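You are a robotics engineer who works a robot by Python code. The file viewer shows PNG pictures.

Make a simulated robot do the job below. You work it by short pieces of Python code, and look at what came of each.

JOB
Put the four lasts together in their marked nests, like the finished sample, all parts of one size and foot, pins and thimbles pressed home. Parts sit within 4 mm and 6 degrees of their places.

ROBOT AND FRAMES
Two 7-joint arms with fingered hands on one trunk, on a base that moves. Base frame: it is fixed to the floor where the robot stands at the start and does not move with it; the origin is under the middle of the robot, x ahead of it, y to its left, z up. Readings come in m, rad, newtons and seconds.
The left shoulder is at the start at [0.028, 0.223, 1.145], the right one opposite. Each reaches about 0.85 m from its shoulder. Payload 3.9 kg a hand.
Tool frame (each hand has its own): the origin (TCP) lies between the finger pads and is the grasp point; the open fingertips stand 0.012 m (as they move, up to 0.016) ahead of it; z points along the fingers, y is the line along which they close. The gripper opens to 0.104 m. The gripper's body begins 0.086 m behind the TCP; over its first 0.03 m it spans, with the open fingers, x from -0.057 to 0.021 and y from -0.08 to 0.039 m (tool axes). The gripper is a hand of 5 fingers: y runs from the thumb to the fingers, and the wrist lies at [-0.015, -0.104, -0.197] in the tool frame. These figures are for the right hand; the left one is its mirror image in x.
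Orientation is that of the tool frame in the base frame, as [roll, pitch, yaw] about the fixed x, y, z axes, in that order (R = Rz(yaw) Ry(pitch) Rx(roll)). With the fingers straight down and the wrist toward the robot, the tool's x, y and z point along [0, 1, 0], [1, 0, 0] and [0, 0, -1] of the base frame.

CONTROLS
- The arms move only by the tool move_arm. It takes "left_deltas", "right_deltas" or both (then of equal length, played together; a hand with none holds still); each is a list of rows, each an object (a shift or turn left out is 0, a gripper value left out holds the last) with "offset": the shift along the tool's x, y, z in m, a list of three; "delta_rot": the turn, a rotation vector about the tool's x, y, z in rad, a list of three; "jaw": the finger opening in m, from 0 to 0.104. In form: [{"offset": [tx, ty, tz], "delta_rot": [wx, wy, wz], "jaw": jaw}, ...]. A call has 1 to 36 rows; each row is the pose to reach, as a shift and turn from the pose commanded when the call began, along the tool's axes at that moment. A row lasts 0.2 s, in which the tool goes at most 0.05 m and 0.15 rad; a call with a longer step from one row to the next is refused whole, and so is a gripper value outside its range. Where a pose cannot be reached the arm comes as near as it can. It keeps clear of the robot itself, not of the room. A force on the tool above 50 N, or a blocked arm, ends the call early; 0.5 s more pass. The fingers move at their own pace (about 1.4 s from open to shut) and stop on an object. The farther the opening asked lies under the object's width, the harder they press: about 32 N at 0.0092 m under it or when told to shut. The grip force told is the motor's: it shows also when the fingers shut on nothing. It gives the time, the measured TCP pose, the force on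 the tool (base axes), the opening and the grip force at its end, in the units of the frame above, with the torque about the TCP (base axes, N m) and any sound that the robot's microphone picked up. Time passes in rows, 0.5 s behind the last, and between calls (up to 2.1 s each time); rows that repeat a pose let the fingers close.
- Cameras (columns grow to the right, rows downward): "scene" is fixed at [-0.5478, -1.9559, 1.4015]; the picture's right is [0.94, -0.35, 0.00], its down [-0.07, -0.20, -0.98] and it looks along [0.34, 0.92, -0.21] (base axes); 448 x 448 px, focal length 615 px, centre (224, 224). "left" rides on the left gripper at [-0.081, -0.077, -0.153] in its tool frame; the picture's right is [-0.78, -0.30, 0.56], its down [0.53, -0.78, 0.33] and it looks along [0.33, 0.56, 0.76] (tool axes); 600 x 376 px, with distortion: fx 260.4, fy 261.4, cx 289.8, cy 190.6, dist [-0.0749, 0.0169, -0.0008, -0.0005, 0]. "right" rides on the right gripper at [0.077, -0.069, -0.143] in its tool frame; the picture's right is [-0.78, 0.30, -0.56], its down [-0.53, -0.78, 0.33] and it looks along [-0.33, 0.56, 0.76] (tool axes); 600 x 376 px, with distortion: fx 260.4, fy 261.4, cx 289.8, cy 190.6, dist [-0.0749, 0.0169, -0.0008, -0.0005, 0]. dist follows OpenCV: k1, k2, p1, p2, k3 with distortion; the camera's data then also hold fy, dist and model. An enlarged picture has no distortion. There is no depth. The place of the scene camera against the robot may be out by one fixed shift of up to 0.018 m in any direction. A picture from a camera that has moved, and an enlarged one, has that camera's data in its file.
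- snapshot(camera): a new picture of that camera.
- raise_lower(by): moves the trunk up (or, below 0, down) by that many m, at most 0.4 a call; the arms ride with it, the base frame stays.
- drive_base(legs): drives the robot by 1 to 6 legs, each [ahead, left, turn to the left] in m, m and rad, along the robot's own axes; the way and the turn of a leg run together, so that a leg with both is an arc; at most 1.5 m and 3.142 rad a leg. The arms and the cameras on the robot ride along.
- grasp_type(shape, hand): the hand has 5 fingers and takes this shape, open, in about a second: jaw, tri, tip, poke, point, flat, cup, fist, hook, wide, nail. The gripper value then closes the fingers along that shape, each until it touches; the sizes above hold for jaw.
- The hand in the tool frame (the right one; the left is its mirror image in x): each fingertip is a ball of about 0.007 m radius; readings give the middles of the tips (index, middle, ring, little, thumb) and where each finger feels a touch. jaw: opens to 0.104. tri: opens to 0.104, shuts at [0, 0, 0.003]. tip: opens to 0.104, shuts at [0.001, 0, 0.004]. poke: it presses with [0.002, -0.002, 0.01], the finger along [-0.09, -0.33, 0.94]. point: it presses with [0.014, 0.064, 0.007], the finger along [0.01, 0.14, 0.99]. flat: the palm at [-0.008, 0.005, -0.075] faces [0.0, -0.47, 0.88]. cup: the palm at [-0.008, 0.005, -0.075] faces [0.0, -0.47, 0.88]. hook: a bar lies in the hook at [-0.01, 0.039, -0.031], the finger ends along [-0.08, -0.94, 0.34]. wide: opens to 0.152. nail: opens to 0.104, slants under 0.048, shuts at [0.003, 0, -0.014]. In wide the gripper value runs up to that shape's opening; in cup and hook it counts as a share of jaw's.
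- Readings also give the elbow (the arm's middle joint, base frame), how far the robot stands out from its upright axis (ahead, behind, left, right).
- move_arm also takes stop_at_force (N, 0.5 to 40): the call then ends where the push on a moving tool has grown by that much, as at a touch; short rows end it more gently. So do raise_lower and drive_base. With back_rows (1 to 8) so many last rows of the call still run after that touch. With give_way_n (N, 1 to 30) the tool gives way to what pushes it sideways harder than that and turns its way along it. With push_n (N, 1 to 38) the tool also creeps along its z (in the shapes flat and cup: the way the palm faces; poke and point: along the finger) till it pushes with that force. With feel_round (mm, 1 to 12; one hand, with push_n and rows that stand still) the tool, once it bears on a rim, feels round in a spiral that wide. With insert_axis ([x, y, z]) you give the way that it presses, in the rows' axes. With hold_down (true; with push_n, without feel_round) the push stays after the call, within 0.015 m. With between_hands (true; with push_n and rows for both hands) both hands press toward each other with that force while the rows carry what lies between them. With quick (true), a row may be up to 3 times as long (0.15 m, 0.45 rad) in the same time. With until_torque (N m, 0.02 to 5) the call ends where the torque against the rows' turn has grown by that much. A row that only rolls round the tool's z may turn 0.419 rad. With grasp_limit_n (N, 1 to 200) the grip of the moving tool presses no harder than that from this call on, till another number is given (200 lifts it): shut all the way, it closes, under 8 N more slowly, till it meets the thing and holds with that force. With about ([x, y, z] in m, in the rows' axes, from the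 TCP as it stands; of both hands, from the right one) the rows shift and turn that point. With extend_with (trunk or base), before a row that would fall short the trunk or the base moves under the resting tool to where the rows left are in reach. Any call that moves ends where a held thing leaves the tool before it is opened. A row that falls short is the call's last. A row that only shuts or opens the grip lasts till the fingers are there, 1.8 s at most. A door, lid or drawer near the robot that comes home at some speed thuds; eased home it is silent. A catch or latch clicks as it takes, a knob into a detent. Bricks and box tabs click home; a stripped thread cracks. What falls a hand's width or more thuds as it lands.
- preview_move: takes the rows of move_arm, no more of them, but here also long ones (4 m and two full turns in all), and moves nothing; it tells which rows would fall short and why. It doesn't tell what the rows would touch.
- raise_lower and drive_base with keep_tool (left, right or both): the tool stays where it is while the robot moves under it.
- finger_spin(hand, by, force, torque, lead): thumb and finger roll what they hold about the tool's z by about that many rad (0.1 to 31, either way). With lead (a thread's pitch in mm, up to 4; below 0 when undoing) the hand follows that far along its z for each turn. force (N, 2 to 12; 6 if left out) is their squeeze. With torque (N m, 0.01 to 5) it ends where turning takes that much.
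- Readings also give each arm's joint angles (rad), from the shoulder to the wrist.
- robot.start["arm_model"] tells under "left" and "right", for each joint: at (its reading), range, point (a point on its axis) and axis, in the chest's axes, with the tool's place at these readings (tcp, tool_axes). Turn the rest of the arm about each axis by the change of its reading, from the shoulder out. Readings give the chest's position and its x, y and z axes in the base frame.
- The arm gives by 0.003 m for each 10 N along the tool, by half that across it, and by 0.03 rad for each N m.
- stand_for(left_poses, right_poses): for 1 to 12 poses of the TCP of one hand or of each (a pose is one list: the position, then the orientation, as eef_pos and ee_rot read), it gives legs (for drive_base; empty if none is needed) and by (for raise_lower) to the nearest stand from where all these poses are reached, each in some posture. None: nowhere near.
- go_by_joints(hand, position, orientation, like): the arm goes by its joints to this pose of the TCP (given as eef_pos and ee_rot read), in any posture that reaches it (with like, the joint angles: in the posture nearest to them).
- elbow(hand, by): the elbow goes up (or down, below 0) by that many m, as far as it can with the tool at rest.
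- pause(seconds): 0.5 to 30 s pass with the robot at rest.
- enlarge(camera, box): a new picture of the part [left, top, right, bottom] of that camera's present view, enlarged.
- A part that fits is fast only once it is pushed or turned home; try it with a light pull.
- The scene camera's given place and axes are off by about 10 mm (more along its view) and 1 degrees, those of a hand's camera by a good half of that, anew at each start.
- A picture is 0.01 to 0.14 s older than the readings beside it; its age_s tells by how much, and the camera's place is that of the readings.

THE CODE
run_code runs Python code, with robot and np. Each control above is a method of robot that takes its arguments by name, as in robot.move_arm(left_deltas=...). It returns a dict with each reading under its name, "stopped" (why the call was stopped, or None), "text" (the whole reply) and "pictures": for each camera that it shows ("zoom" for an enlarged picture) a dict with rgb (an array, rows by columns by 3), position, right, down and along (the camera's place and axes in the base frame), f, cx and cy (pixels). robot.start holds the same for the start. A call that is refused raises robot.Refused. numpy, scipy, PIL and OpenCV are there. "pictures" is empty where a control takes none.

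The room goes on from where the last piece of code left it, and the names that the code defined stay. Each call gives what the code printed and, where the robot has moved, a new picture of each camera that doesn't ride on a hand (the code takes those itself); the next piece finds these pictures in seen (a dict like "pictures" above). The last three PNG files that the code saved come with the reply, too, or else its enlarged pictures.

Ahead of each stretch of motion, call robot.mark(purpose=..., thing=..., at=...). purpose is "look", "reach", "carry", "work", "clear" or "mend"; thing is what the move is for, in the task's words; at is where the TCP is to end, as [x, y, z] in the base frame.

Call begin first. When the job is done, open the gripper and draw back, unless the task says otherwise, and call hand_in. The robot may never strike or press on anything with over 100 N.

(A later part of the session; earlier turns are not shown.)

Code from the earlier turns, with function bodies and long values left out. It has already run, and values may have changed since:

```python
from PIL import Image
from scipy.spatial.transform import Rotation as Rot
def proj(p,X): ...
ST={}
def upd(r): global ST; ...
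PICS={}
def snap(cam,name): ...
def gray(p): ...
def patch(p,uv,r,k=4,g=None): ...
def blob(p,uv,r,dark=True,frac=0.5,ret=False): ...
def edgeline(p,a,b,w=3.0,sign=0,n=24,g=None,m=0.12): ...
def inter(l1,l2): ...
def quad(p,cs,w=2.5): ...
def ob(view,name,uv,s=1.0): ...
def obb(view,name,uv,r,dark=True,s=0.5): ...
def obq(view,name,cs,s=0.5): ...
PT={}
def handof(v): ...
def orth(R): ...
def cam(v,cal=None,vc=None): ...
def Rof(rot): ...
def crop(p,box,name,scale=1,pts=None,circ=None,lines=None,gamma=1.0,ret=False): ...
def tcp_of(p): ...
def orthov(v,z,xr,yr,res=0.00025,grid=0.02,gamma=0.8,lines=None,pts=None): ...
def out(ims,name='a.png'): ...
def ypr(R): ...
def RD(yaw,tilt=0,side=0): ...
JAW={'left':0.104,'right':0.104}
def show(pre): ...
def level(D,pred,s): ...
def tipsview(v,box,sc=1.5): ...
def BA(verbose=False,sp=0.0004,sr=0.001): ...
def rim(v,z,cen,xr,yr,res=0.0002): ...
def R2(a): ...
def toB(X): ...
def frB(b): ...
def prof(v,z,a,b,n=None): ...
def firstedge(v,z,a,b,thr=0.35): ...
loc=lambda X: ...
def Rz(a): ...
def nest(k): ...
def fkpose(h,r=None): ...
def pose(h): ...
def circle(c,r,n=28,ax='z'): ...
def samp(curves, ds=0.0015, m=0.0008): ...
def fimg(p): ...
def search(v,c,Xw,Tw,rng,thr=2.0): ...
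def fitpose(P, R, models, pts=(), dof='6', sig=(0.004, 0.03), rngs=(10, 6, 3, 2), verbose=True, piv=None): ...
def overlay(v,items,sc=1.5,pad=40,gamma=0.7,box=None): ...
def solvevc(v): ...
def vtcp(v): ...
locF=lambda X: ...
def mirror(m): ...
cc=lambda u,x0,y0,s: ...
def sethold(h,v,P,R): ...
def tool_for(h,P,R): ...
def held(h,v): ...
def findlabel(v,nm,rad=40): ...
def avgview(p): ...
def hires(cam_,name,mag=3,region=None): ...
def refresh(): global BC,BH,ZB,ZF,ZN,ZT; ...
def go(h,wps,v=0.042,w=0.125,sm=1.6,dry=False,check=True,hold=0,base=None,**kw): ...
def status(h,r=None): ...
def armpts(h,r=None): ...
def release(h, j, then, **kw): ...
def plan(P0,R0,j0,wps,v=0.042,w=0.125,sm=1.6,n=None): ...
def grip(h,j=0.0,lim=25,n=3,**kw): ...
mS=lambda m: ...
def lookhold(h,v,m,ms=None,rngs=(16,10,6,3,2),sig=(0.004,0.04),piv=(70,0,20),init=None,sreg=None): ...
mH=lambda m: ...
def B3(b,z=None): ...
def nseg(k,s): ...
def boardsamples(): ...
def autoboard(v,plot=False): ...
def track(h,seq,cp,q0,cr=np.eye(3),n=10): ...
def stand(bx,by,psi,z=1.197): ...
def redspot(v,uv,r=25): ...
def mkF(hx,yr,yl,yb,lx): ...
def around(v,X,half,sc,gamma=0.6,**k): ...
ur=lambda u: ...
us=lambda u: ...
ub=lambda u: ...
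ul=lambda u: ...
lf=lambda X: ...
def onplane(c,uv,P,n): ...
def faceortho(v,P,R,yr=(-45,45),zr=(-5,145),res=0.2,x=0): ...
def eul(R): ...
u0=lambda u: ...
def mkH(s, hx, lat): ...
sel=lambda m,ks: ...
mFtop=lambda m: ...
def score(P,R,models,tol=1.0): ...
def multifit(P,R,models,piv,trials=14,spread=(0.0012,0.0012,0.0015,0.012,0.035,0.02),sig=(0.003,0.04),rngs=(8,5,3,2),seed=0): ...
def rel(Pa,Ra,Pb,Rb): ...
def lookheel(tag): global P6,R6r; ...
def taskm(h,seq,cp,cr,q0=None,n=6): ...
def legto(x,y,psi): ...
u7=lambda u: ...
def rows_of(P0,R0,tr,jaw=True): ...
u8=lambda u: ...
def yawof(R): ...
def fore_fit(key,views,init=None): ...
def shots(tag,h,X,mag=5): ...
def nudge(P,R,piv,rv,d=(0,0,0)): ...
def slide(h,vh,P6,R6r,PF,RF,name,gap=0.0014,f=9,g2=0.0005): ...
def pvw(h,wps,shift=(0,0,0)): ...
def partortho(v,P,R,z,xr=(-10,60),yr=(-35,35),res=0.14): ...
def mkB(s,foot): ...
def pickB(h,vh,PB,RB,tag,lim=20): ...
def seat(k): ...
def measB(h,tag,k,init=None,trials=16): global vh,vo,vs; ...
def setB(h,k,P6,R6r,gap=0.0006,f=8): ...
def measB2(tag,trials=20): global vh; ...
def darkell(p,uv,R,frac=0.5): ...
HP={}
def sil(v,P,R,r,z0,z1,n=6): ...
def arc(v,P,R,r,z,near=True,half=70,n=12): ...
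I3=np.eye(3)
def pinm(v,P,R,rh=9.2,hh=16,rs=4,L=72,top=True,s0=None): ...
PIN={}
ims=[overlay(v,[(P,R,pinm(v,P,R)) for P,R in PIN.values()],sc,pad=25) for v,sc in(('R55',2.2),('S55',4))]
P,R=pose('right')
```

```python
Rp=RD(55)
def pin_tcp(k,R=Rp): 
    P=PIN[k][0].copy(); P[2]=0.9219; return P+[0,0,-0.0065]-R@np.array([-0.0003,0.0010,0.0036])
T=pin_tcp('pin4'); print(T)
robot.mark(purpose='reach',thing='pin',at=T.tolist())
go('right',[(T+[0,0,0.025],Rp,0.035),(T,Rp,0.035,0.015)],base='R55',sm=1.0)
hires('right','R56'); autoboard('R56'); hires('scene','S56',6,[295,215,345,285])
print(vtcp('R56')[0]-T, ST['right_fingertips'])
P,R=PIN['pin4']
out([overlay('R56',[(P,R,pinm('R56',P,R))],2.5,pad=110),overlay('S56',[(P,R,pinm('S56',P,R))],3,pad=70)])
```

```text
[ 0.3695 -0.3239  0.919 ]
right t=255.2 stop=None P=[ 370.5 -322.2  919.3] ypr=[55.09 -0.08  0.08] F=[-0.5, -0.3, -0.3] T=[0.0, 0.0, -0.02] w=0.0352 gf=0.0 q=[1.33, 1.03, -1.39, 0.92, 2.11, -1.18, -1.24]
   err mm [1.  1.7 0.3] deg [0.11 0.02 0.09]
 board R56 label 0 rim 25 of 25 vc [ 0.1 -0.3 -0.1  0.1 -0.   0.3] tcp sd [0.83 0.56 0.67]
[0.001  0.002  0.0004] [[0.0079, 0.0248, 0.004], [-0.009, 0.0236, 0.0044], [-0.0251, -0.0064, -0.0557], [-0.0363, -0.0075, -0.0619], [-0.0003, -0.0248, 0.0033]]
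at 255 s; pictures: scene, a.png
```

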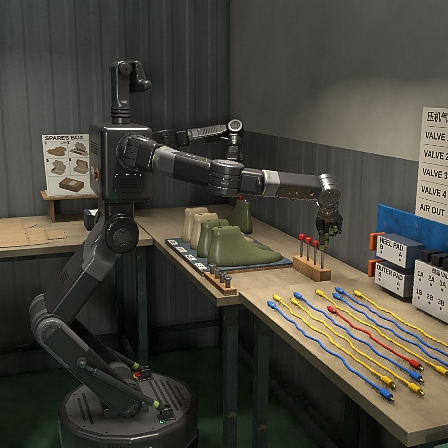

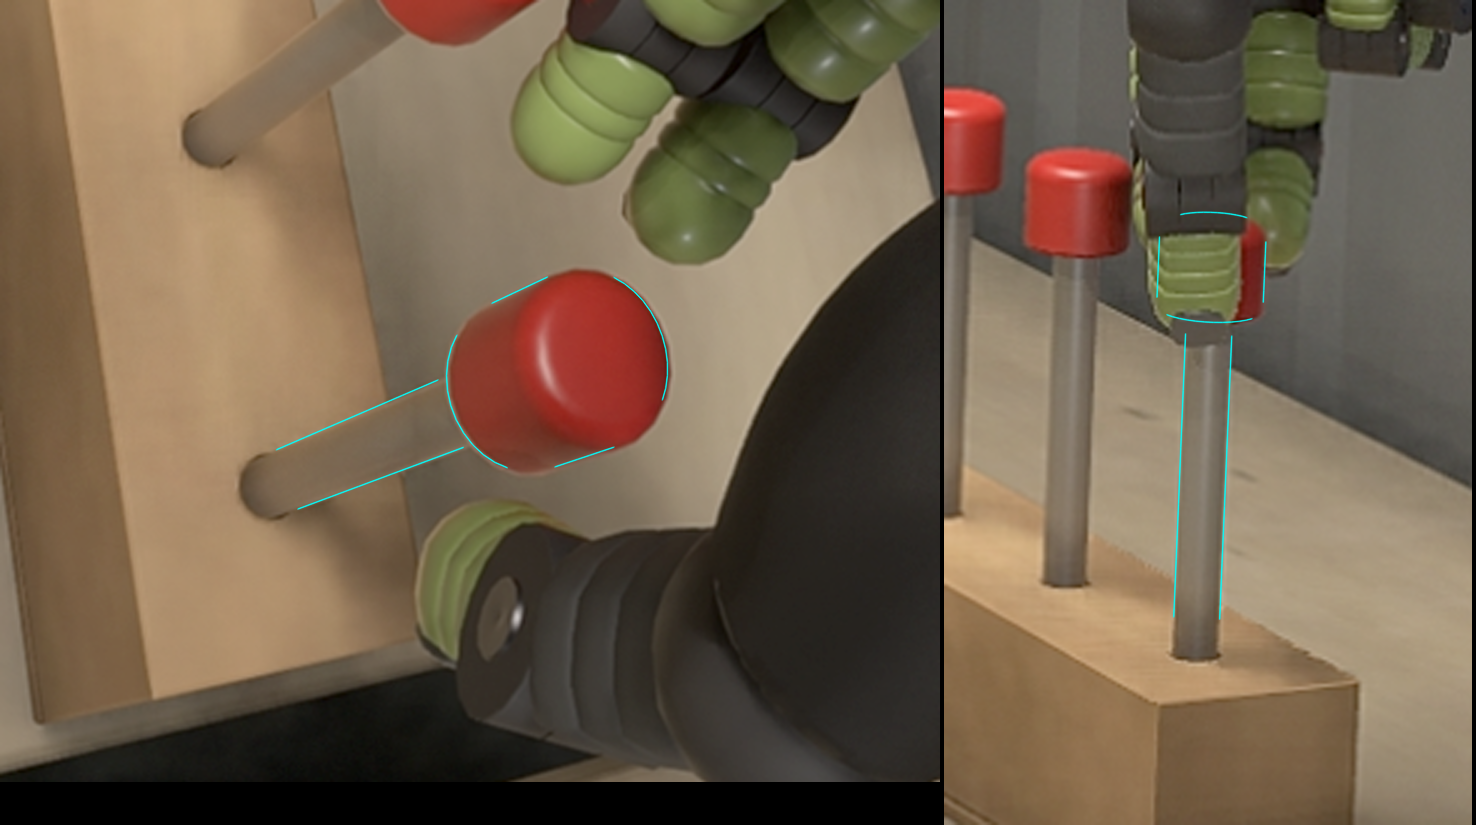

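```python
def gripat(h,v,T,lim=20,n=3,j0=None):
    P0,R0=vtcp(v); d=(R0.T@(T-P0)).tolist(); print('corr',np.round(np.array(d)*1000,1))
    rows=[{'offset':d,'jaw':JAW[h]-0.005 if j0 is None else j0}]+[{'offset':d,'jaw':0.0}]*n
    r=upd(robot.move_arm(**{h+'_deltas':rows},grasp_limit_n=lim)); JAW[h]=0.0; status(h,r); print('   tips',(np.array(r[h+'_fingertips'])*1000).round(1).tolist()); return r
gripat('right','R56',T,lim=20)
hires('right','R57'); autoboard('R57'); hires('scene','S57',6,[295,215,345,285])
print(vtcp('R57')[0]-T)
P,R=PIN['pin4']
P,R=fitpose(P,R,{'R57':pinm('R57',P,R),'S57':sil('S57',P,R,4,-24,-72)},sig=(0.002,0.002,0.0003,0.02,0.02,1e-5),rngs=(5,3,2))
out([overlay('R57',[(P,R,pinm('R57',P,R))],2.5,pad=110),overlay('S57',[(P,R,pinm('S57',P,R))],3,pad=70)])
```

```text
corr [-0.3 -2.2  0.4]
right t=257.1 stop=None P=[ 369.3 -323.5  918.9] ypr=[55.17 -0.02  0.11] F=[-0.4, -0.3, 1.0] T=[-0.02, -0.04, 0.03] w=0.0126 gf=13.5 q=[1.33, 1.03, -1.39, 0.91, 2.11, -1.18, -1.25]
   right_mean force: [0.36, 0.11, 0.57] | right_touch: [[0.005, 0.006, 0.0041], [-0.0076, 0.0065, 0.0035], -, -, [-0.0005, -0.0093, 0.003]]
   tips [[8.0, 10.0, 4.7], [-9.2, 12.1, 3.7], [-24.8, -6.3, -57.4], [-35.8, -7.5, -64.6], [0.0, -14.6, 1.8]]
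 board R57 label 0 rim 26 of 26 vc [ 0.  -0.1 -0.  -0.  -0.1  0.2] tcp sd [0.83 0.56 0.67]
[-0.0002  0.0005 -0.0001]
 pose [ 370.3 -324.4  921.7] rpy [0.53 0.26 0.  ] sd [0.25 0.2  0.26] [0.23 0.33 0.  ]
   R57 0:1/5(0.1) 1:3/5(0.8) 2:21/25(0.0) 3:23/25(-0.3) 4:7/11(0.1) 5:11/11(0.1)
   S57 0:30/30(-0.2) 1:30/30(0.2)
at 257 s; pictures: scene, a.png
```

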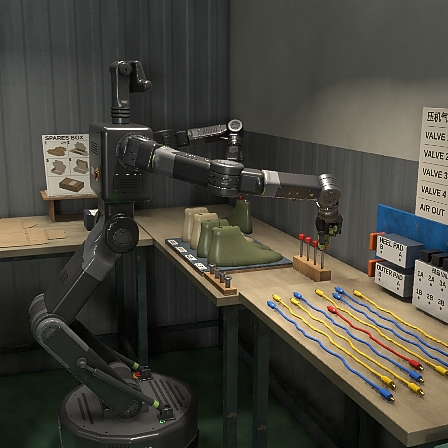

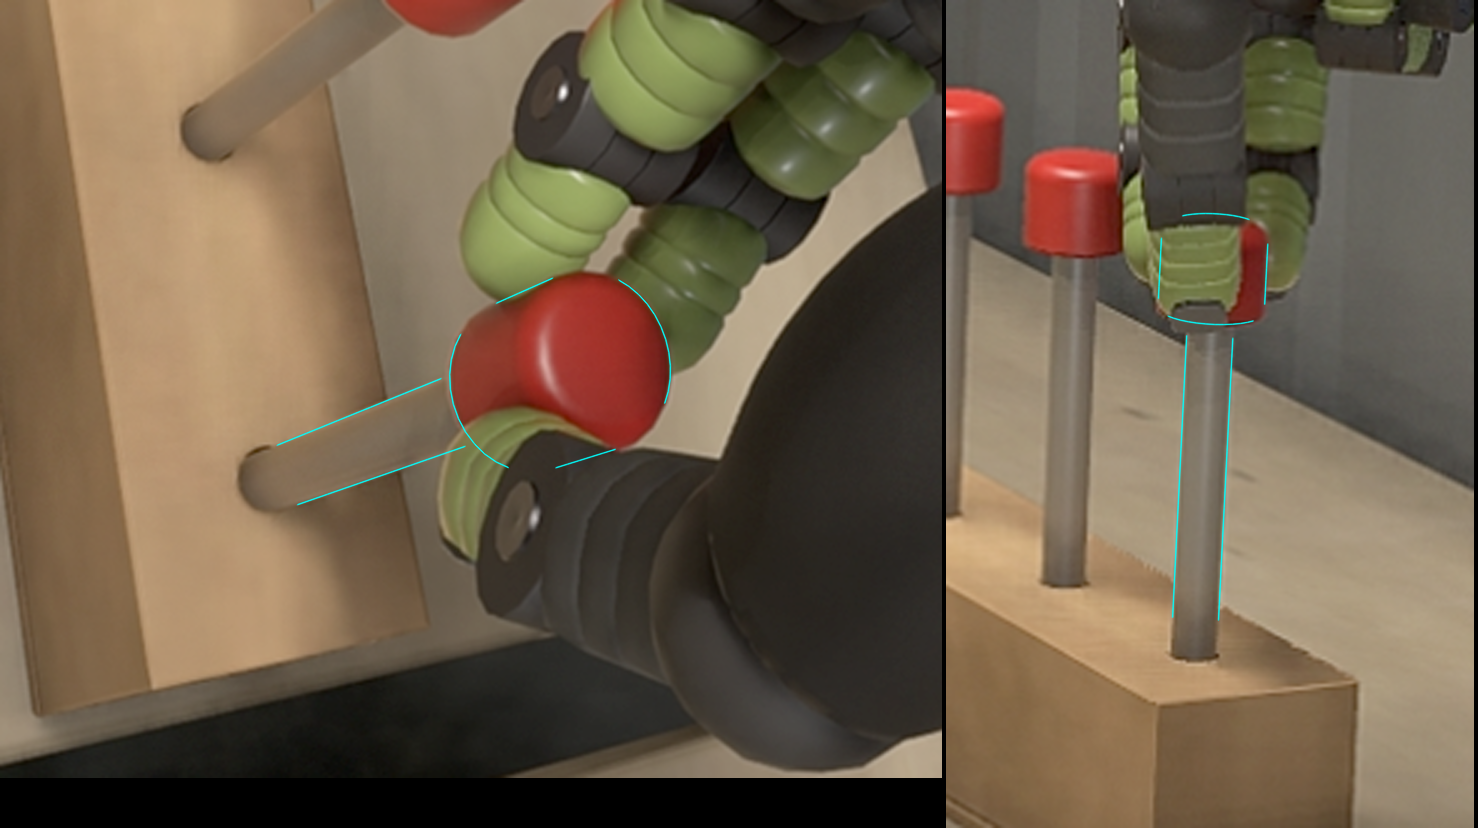

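```python
H=HP['39L']; Pc=vtcp('R57')[0]
robot.mark(purpose='carry',thing='pin',at=(H+[0,0,0.135]).tolist())
go('right',[(Pc+[0,0,0.05],Rp,None,0.018),(Pc+[-0.005,0,0.135],Rp,None),(np.array([0.30,-0.19,1.10]),Rp,None),(H+[0.01,-0.05,0.155],Rp,None),(H+[0,0,0.138],Rp,None,0.02)],base='R57',sm=1.2)
hires('right','R58'); autoboard('R58'); hires('left','L58',4,[0,0,400,200]); autoboard('L58'); u=proj(cam('S1raw'),H)[0]; hires('scene','S58',6,[u[0]-30,u[1]-55,u[0]+30,u[1]+19])
print(vtcp('R58')[0]-H)
Pt,Rt=vtcp('R58'); P=Pt+[0,0,0.003]; R=I3
out([overlay(v,[(P,R,pinm(v,P,R,L=120)),(H,I3,[circle((0,0,0),4.55)])],sc,pad=60) for v,sc in(('R58',1.6),('S58',2.2),('L58',1.2))])
```

```text
right t=262.8 stop=None P=[ 164.4  260.5 1078.4] ypr=[54.83  0.3   0.07] F=[-0.5, 0.0, 0.5] T=[0.02, -0.01, 0.01] w=0.0115 gf=14.2 q=[1.84, 0.2, -1.53, 1.98, 1.32, -1.14, 0.95]
   right_touch: [[0.0053, 0.0055, 0.0039], [-0.0066, 0.0082, 0.005], -, -, [-0.0004, -0.0088, 0.0033]]
   err mm [ 1.6  0.2 -3.4] deg [-0.2   0.23 -0.17]
 board R58 label 139 rim 53 of 194 vc [-0.8  0.4 -0.5 -0.6 -0.9  0.1] tcp sd [0.28 0.3  0.55]
 board L58 label 49 rim 21 of 71 vc [ 0.5  0.4 -0.2 -0.4  0.4 -0.4] tcp sd [0.45 0.52 0.59]
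[ 0.0006 -0.0002  0.1343]
at 263 s; pictures: scene, a.png
```

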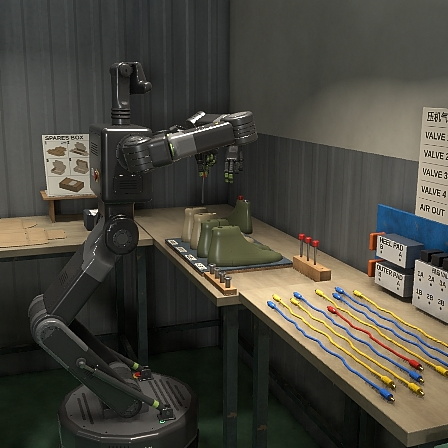

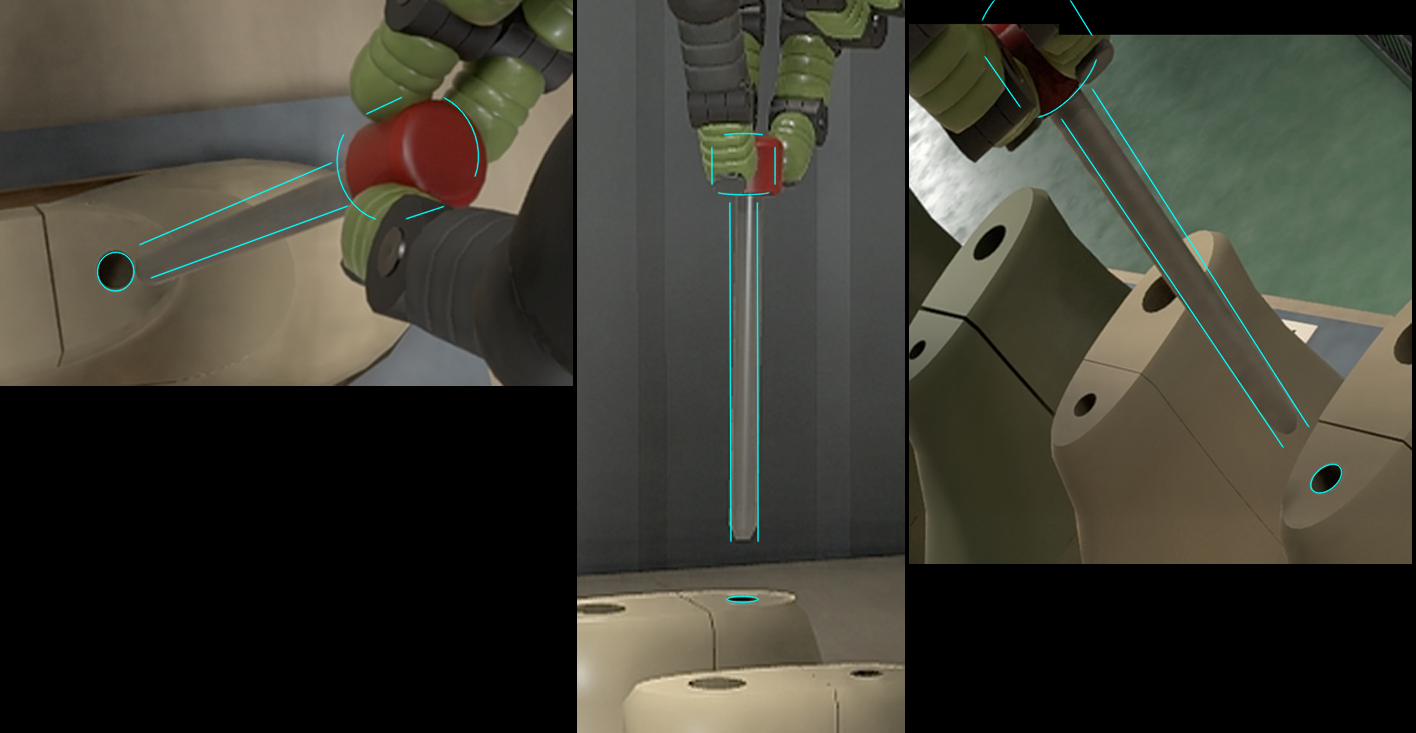

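```python
def pinm2(v,P,R,L=114):
    if v[0]=='R': return pinm(v,P,R,L=L)[2:]
    m=sil(v,P,R,4,-24,-L,12)
    m+=[arc(v,P,R,2.4,-119.5,True,50,6)]
    return m
P=Pt+[0.0015,-0.0015,0.003]; R=Rot.from_rotvec([0.005,0.01,0]).as_matrix()
P,R=fitpose(P,R,{v:pinm2(v,P,R) for v in('R58','S58','L58')},sig=(0.002,0.002,0.001,0.02,0.02,1e-5),rngs=(6,4,3,2))
print('tip',(P+R@[0,0,-0.1195]-H)*1000,'head',(P-H)*1000)
out([overlay(v,[(P,R,pinm2(v,P,R)),(H,I3,[circle((0,0,0),4.55)])],sc,pad=30) for v,sc in(('R58',2.2),('S58',3.2),('L58',1.7))])
```

```text
pose [ 165.3  259.  1080.7] rpy [-0.61  1.67 -0.02] sd [0.16 0.18 0.26] [0.15 0.13 0.  ]
   R58 0:45/55(-0.5) 1:43/55(0.3) 2:7/11(-0.2) 3:11/11(0.0)
   S58 0:55/55(0.2) 1:55/55(0.1) 2:0/5(2.1)
   L58 0:53/55(-0.4) 1:55/55(0.5) 2:0/5(0.0)
tip [-0.9556 -2.5819 17.4891] head [  2.5299  -1.3133 136.9315]
at 263 s; pictures: a.png
```

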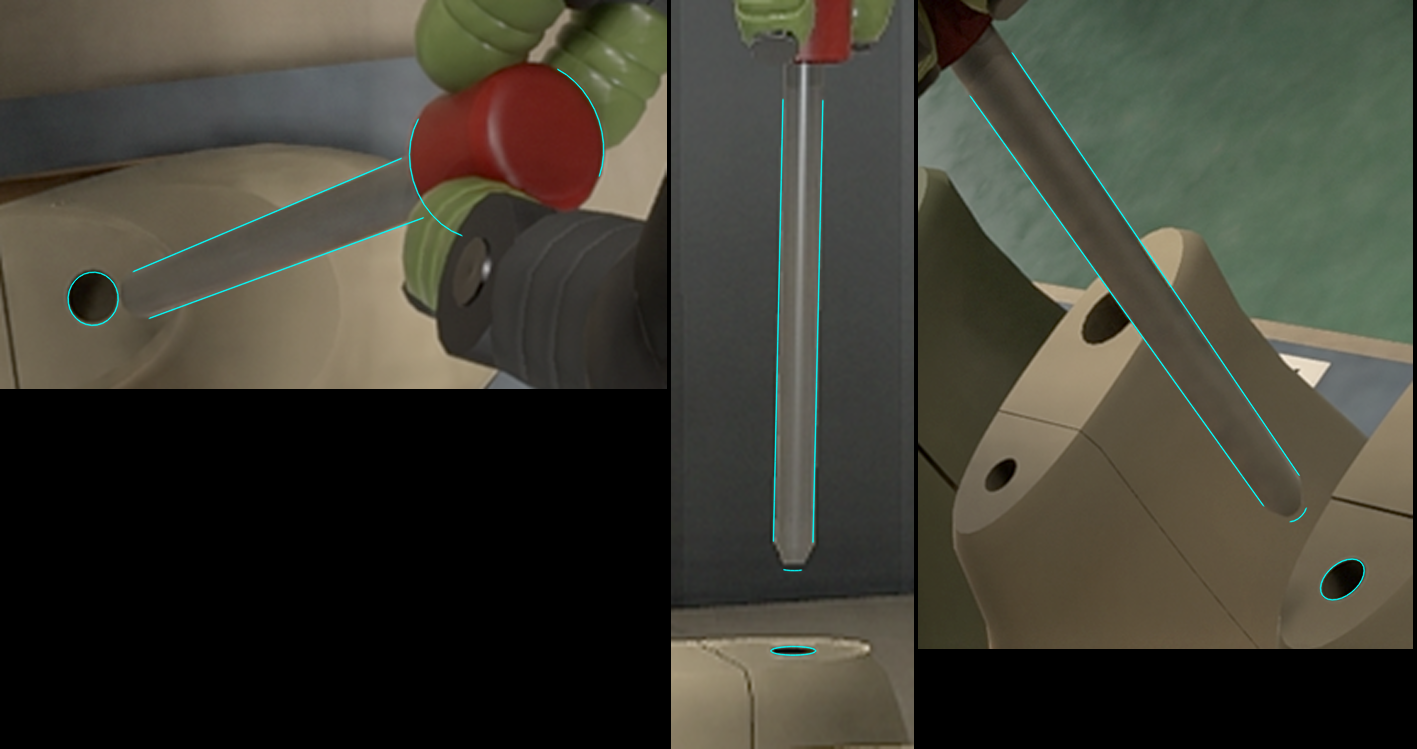

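```python
LP=0.1183
def upright(h,v,P,R,Ptarget):
    # tool pose that stands the held round part upright with its top centre at Ptarget
    Pt,Rt=vtcp(v); a=R[:,2]; w=np.cross(a,[0,0,1.]); dR=Rot.from_rotvec(w/max(np.linalg.norm(w),1e-9)*np.arcsin(np.linalg.norm(w))).as_matrix()
    return Ptarget-dR@(P-Pt),dR@Rt
def pinm2(v,P,R,L=113):
    if v[0]=='R': return pinm(v,P,R,L=L)[2:]
    m=sil(v,P,R,4,-24,-L,12)
    if L>=113: m+=[arc(v,P,R,2.2,-118.3,True,50,6)]
    return m
def pshots(n,H,left=True):
    vs=['R%d'%n,'S%d'%n]
    hires('right',vs[0]); autoboard(vs[0]); u=proj(cam('S1raw'),H)[0]; hires('scene',vs[1],6,[u[0]-30,u[1]-55,u[0]+30,u[1]+19])
    if left: vs.append('L%d'%n); hires('left',vs[2],4,[0,0,400,200]); autoboard(vs[2])
    return vs
sethold('right','R58',P,R)
T,Rt=upright('right','R58',P,R,H+[0,0,LP+0.003])
robot.mark(purpose='carry',thing='pin',at=T.tolist())
go('right',[(T,Rt,None,0.006)],base='R58',sm=0.8)
vs=pshots(59,H)
P,R=held('right','R59')
P,R=fitpose(P,R,{v:pinm2(v,P,R) for v in vs},sig=(0.001,0.001,0.001,0.01,0.01,1e-5),rngs=(4,3,2))
print('tip',(P+R@[0,0,-LP]-H)*1000,'head',(P-H)*1000)
out([overlay(v,[(P,R,pinm2(v,P,R)),(H,I3,[circle((0,0,0),4.55)])],sc,pad=30) for v,sc in zip(vs,(2.2,3.2,1.7))])
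```

```text
hold [-2.2  0.2 -2.6]
right t=264.0 stop=None P=[ 160.9  262.  1063.3] ypr=[54.83 -0.9  -1.21] F=[-0.2, 0.4, -0.8] T=[-0.01, -0.01, -0.02] w=0.0119 gf=13.9 q=[1.82, 0.19, -1.56, 2.01, 1.23, -1.13, 1.0]
   right_touch: [[0.0044, 0.0058, 0.0032], [-0.0056, 0.0081, 0.0053], -, -, [-0.001, -0.0091, 0.0027]]
   err mm [0.  0.5 0.9] deg [-0.33 -0.12  0.01]
 board R59 label 129 rim 43 of 174 vc [-0.3  0.1  0.2  0.1 -0.1 -0.1] tcp sd [0.27 0.29 0.54]
 board L59 label 49 rim 25 of 74 vc [ 0.5  0.4 -0.2 -0.4  0.5 -0.6] tcp sd [0.45 0.5  0.59]
 pose [ 162.6  261.2 1065.3] rpy [-0.44  0.07  0.02] sd [0.15 0.16 0.2 ] [0.13 0.13 0.  ]
   R59 0:51/55(-0.3) 1:44/55(0.5) 2:7/11(-0.1) 3:11/11(-0.2)
   S59 0:55/55(0.3) 1:55/55(-0.1) 2:5/5(-0.2)
   L59 0:44/55(-0.1) 1:51/55(0.7) 2:5/5(-0.2)
tip [-0.2408 -0.0183  3.2591] head [ -0.0917   0.8957 121.5554]
at 264 s; pictures: scene, a.png
```

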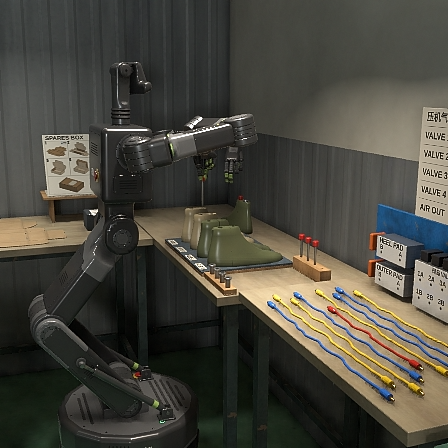

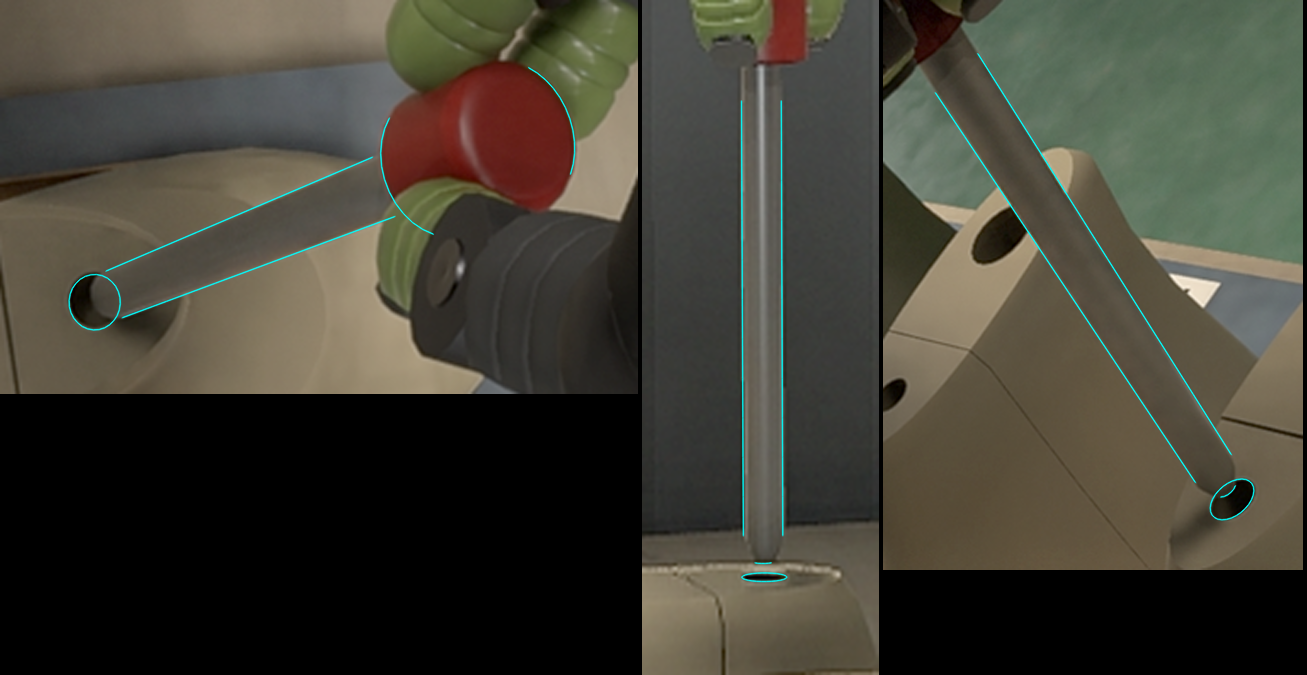

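```python
sethold('right','R59',P,R)
T,Rt=upright('right','R59',P,R,H+[0,0.0002,LP-0.078])
robot.mark(purpose='work',thing='pin',at=T.tolist())
go('right',[(T+[0,0,0.066],Rt,None,0.006),(T,Rt,None,0.008)],base='R59',sm=0.8,stop_at_force=5)
vs=pshots(60,H)
P,R=held('right','R60'); print('head',(P-H)*1000,Rot.from_matrix(R).as_euler('xyz',degrees=True))
Lv=(P[2]-H[2])*1000-2
out([overlay(v,[(P,R,pinm(v,P,R,L=Lv)),(H,I3,[circle((0,0,0),4.55)])],sc,pad=pd) for v,sc,pd in zip(vs,(1.8,3.2,1.7),(100,50,90))])
```

```text
hold [-2.   0.4 -2.3]
right t=267.0 stop=stopped in row 9 (right hand): the force on the tool changed by as much as was asked; the commanded pose now lies on the row's line, as far along as the tool got P=[ 160.6  261.8 1013.3] ypr=[54.84 -1.66 -0.9 ] F=[0.4, 0.2, -3.0] T=[0.03, 0.01, 0.03] w=0.0120 gf=19.3 q=[1.72, 0.19, -1.66, 2.05, 1.06, -1.08, 1.07]
   right_touch: [[0.005, 0.0057, 0.0035], [-0.0093, 0.0076, 0.0044], -, -, [-0.001, -0.0078, 0.0022]] | stopped in row 9 (right hand): the force on the tool changed by as much as was asked; the commanded pose now lies on the row's line, as far along as the tool got
   err mm [-0.3  0.4 31.7] deg [ 0.35 -0.11  0.  ]
 board R60 label 117 rim 45 of 162 vc [ 0.3  0.8 -0.1 -0.5  0.1 -0.6] tcp sd [0.23 0.24 0.51]
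 board L60 label 49 rim 24 of 74 vc [ 0.5  0.4 -0.1 -0.4  0.5 -0.4] tcp sd [0.45 0.52 0.59]
head [-0.134  -0.3576 71.9088] [ 0.2919 -0.1226  0.0258]
at 267 s; pictures: scene, a.png
```

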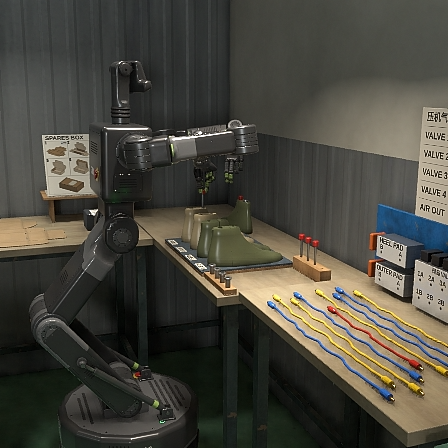

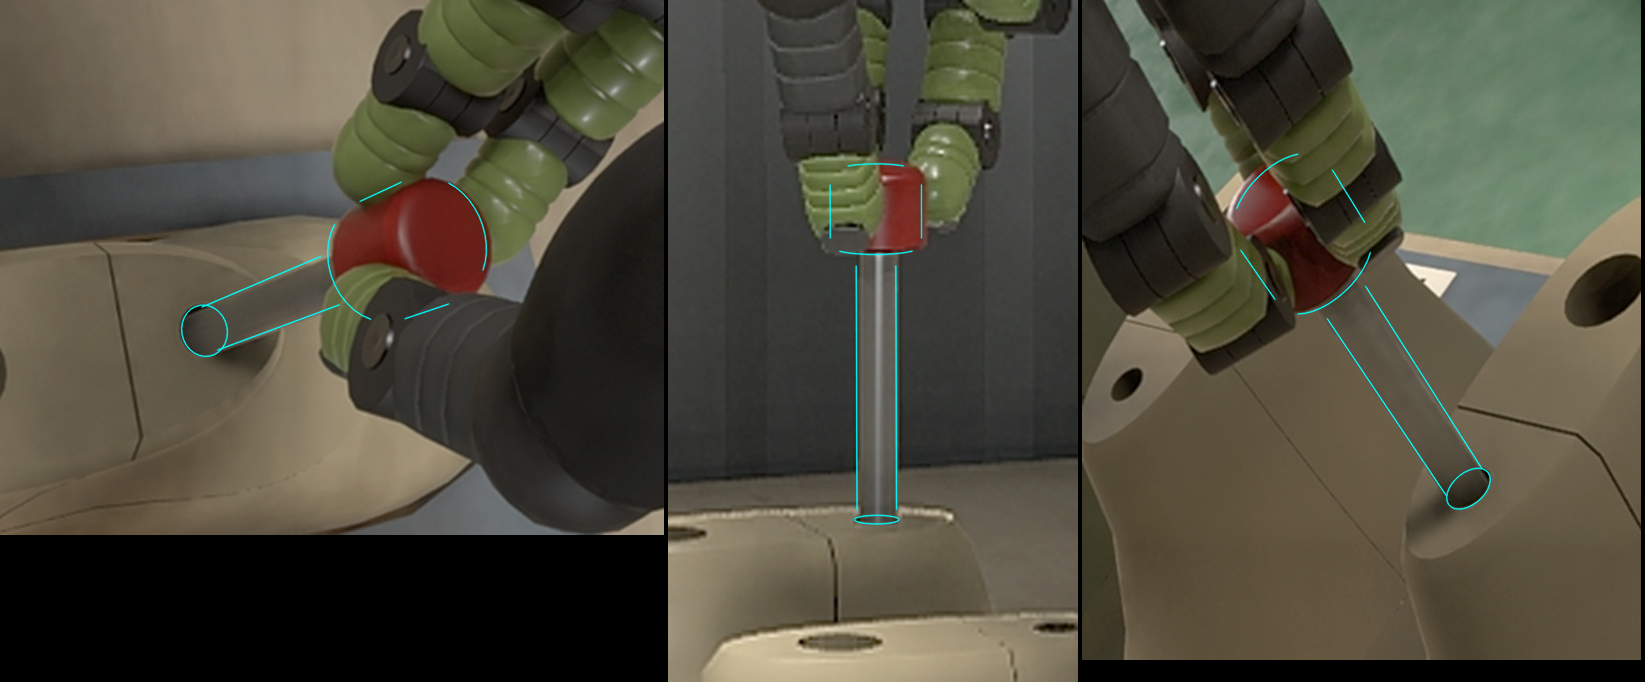

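```python
P,R=held('right','R60')
P,R=fitpose(P,R,{'R60':pinm('R60',P,R,L=66)[2:],'S60':sil('S60',P,R,4,-20,-68),'L60':sil('L60',P,R,4,-24,-66)},sig=(0.001,0.001,0.001,0.02,0.02,1e-5),rngs=(4,3,2))
print('head',(P-H)*1000,'at top',(P+R@[0,0,-(P[2]-H[2])]-H)*1000)
print(ST['text'])
hires('left','L60b',3,[100,0,420,260])
a=cam('L54'); 
def samebox(v,X,w,h,sc): 
    u=proj(cam(v),X)[0]; return crop(cam(v),[int(u[0]-w),int(u[1]-h),int(u[0]+w),int(u[1]+h)],None,sc,ret=True,gamma=0.7)
out([samebox('L54',H+[0.02,0,-0.06],260,330,1.6),samebox('L60b',H+[0.02,0,-0.06],260,330,1.6)])
Image.fromarray(PICS['R60']['rgb']).save('b.png')
```

```text
pose [ 163.1  259.6 1016.1] rpy [0.09 0.29 0.03] sd [0.3  0.26 0.35] [0.32 0.38 0.  ]
   R60 0:13/20(-0.3) 1:19/20(0.3) 2:6/11(-0.2) 3:11/11(-0.0)
   S60 0:30/30(0.1) 1:28/30(0.4)
   L60 0:20/25(-0.2) 1:25/25(0.6)
head [ 0.3752 -0.7067 72.3482] at top [ 0.0037 -0.5994  0.001 ]
clock: 267.0
left_eef_pos: [0.3292, 0.4016, 1.0308]
left_ee_rot: [3.139, 0.0, -0.434]
left_wrist_force: [-0.1, 0.2, -0.4]
left_wrist_torque: [-0.01, -0.02, 0.01]
left_grip_width: 0.0588
left_gripper_force: 0.2
left_shape: tri
left_fingertips: [[-0.0078, 0.037, 0.0035], [0.0078, 0.0376, 0.004], [0.0249, -0.0066, -0.0547], [0.0361, -0.0089, -0.0614], [0.0003, -0.0375, 0.0036]]
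left_joint angles: [1.496, 0.745, -1.278, 1.093, 2.058, -1.772, -1.56]
left_elbow: [0.0964, 0.5639, 1.1825]
right_eef_pos: [0.1607, 0.2616, 1.0142]
right_ee_rot: [3.112, 0.015, 2.528]
right_wrist_force: [0.4, 0.2, -3.0]
right_wrist_torque: [0.03, 0.01, 0.03]
right_grip_width: 0.012
right_gripper_force: 19.3
right_shape: tri
right_fingertips: [[0.008, 0.0094, 0.0033], [-0.0112, 0.0097, 0.0024], [-0.0253, -0.0046, -0.0663], [-0.037, -0.0054, -0.0703], [0.0015, -0.0126, 0.0025]]
right_touch: [[0.005, 0.0057, 0.0035], [-0.0093, 0.0076, 0.0044], -, -, [-0.001, -0.0078, 0.0022]]
right_joint angles: [1.719, 0.194, -1.655, 2.047, 1.058, -1.084, 1.066]
right_elbow: [0.1682, -0.1342, 1.2417]
right joints allow a turn about the tool's z of: [2.269, -3.142]
trunk travel left (down, up): [-0.317, 0.075]
robot x, y, heading: [-0.1746, 0.1287, 0.004]
stands out: [0.617, 0.357, 0.504, 0.327]
chest position: [-0.1931, 0.1339, 1.2016]
chest axes: [[0.9997, 0.0027, -0.0238], [-0.0027, 1.0, -0.0017], [0.0238, 0.0017, 0.9997]]
stopped in row 9 (right hand): the force on the tool changed by as much as was asked; the commanded pose now lies on the row's line, as far along as the tool got
at 267 s; pictures: a.png, b.png
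```

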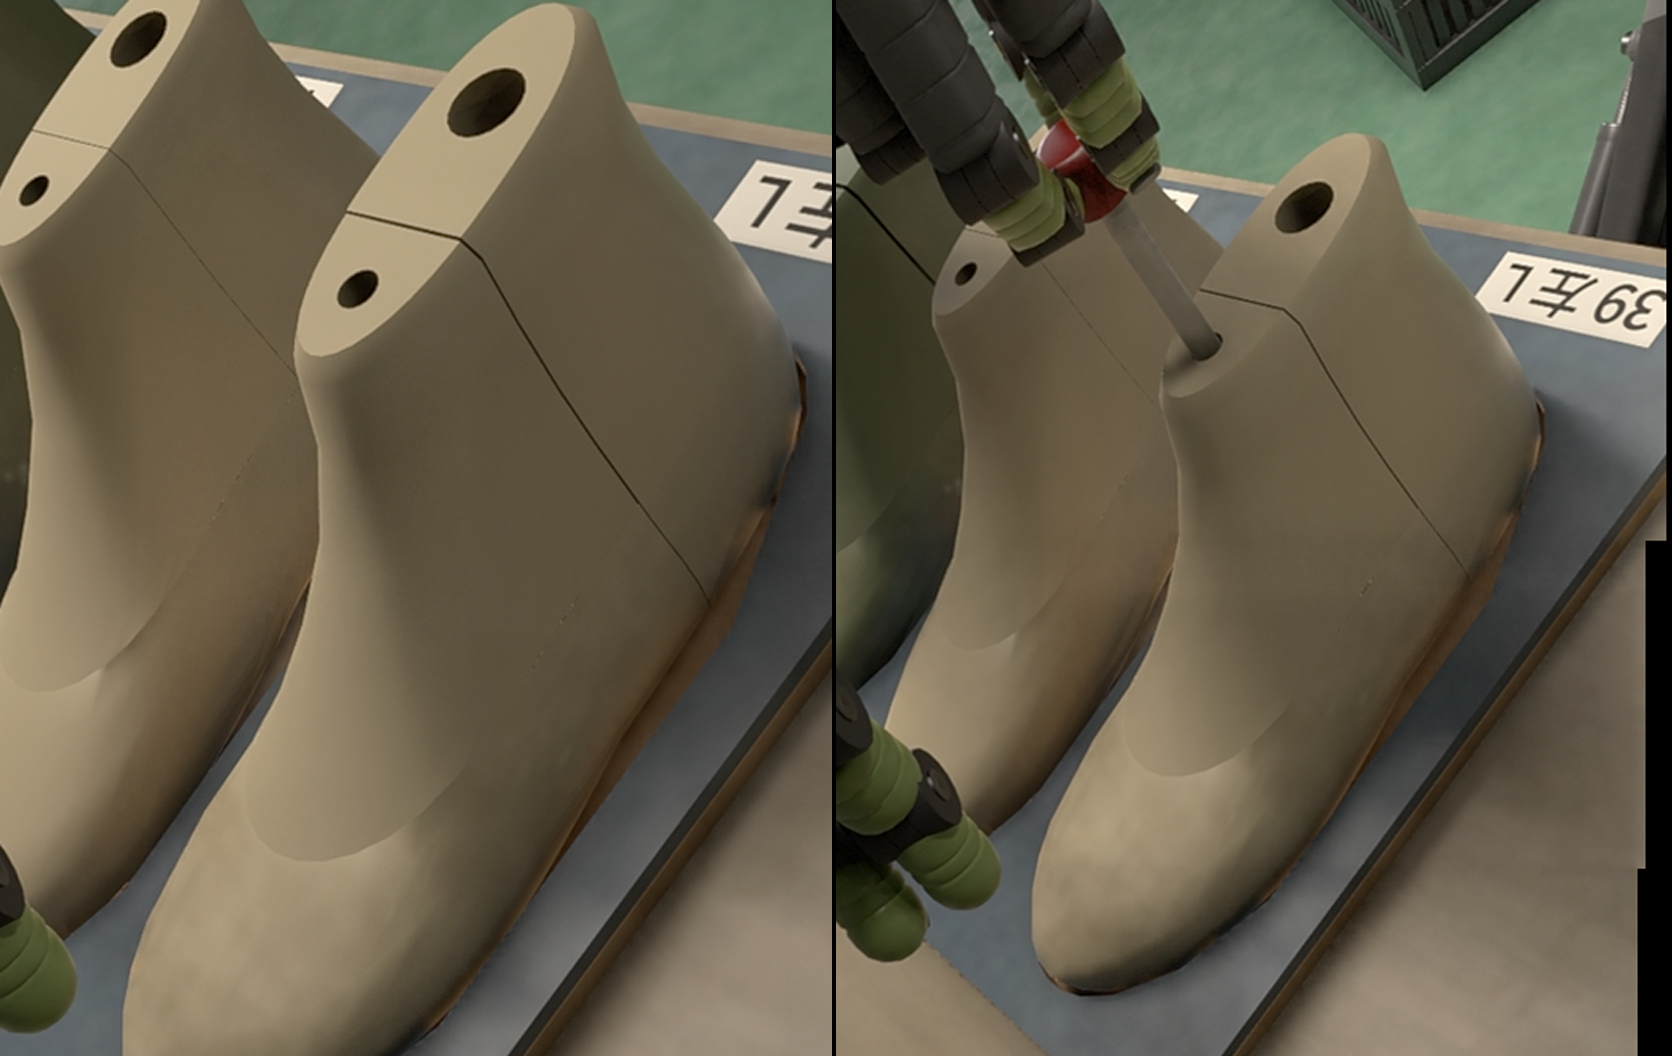

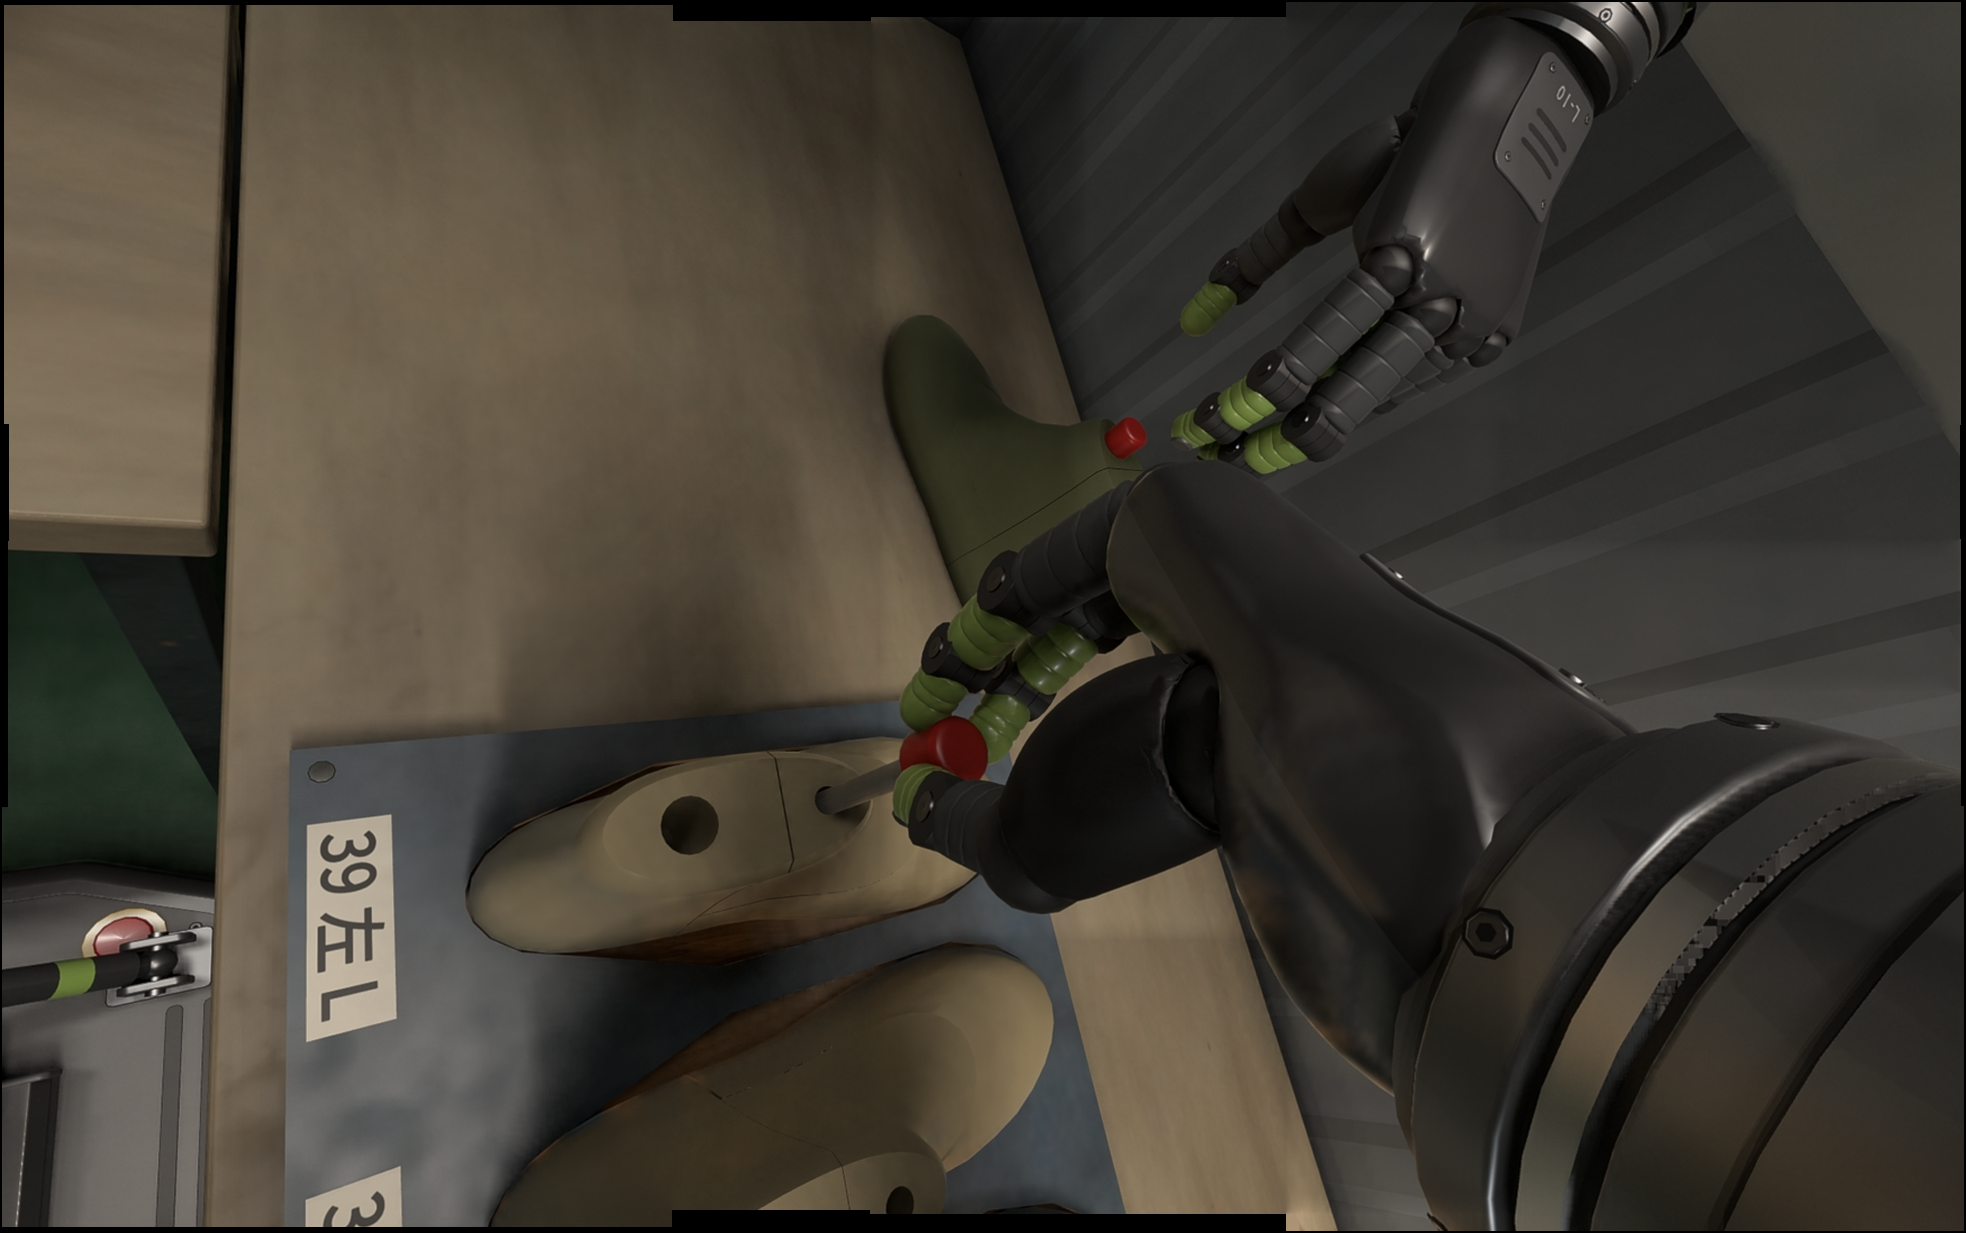

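```python
sethold('right','R60',P,R)
Pt,Rt=vtcp('R60'); T=Pt+[-0.0002,0.0003,-0.036]
go('right',[(T,Rt,None,0.004)],base='R60',sm=0.6,stop_at_force=11)
vs=pshots(61,H)
P,R=held('right','R61'); print('head',(P-H)*1000,Rot.from_matrix(R).as_euler('xyz',degrees=True), ST['right_fingertips'])
Lv=(P[2]-H[2])*1000-2
out([overlay(v,[(P,R,pinm(v,P,R,L=Lv)),(H,I3,[circle((0,0,0),4.55)])],sc,pad=pd) for v,sc,pd in zip(vs,(1.8,3.2,1.7),(100,50,90))])
```

```text
hold [-2.6  0.4 -2.8]
right t=268.6 stop=stopped in row 6 (right hand): the force on the tool changed by as much as was asked; the commanded pose now lies on the row's line, as far along as the tool got P=[ 162.1  261.9 1008. ] ypr=[54.83 -1.83 -1.11] F=[0.5, 1.0, -0.2] T=[0.03, 0.0, 0.03] w=0.0105 gf=20.2 q=[1.7, 0.19, -1.66, 2.04, 1.03, -1.09, 1.07]
   right_touch: [[0.0059, 0.0055, 0.0027], [-0.0036, 0.008, 0.004], -, -, [-0.0018, -0.0097, 0.0033]] | stopped in row 6 (right hand): the force on the tool changed by as much as was asked; the commanded pose now lies on the row's line, as far along as the tool got
   err mm [ 1.5  0.8 30.7] deg [ 0.08 -0.26 -0.01]
 board R61 label 115 rim 32 of 147 vc [-0.6  0.8  0.3 -0.2 -0.6 -0.6] tcp sd [0.22 0.24 0.56]
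 board L61 label 45 rim 23 of 68 vc [ 0.6  0.4 -0.2 -0.4  0.5 -0.4] tcp sd [0.45 0.54 0.59]
head [ 1.3552 -0.2323 66.1665] [0.1174 0.0577 0.0437] [[0.0094, 0.009, 0.0027], [-0.0037, 0.011, 0.0028], [-0.0253, -0.0046, -0.0663], [-0.037, -0.0054, -0.0703], [-0.0031, -0.0139, 0.0029]]
at 269 s; pictures: scene, a.png
```

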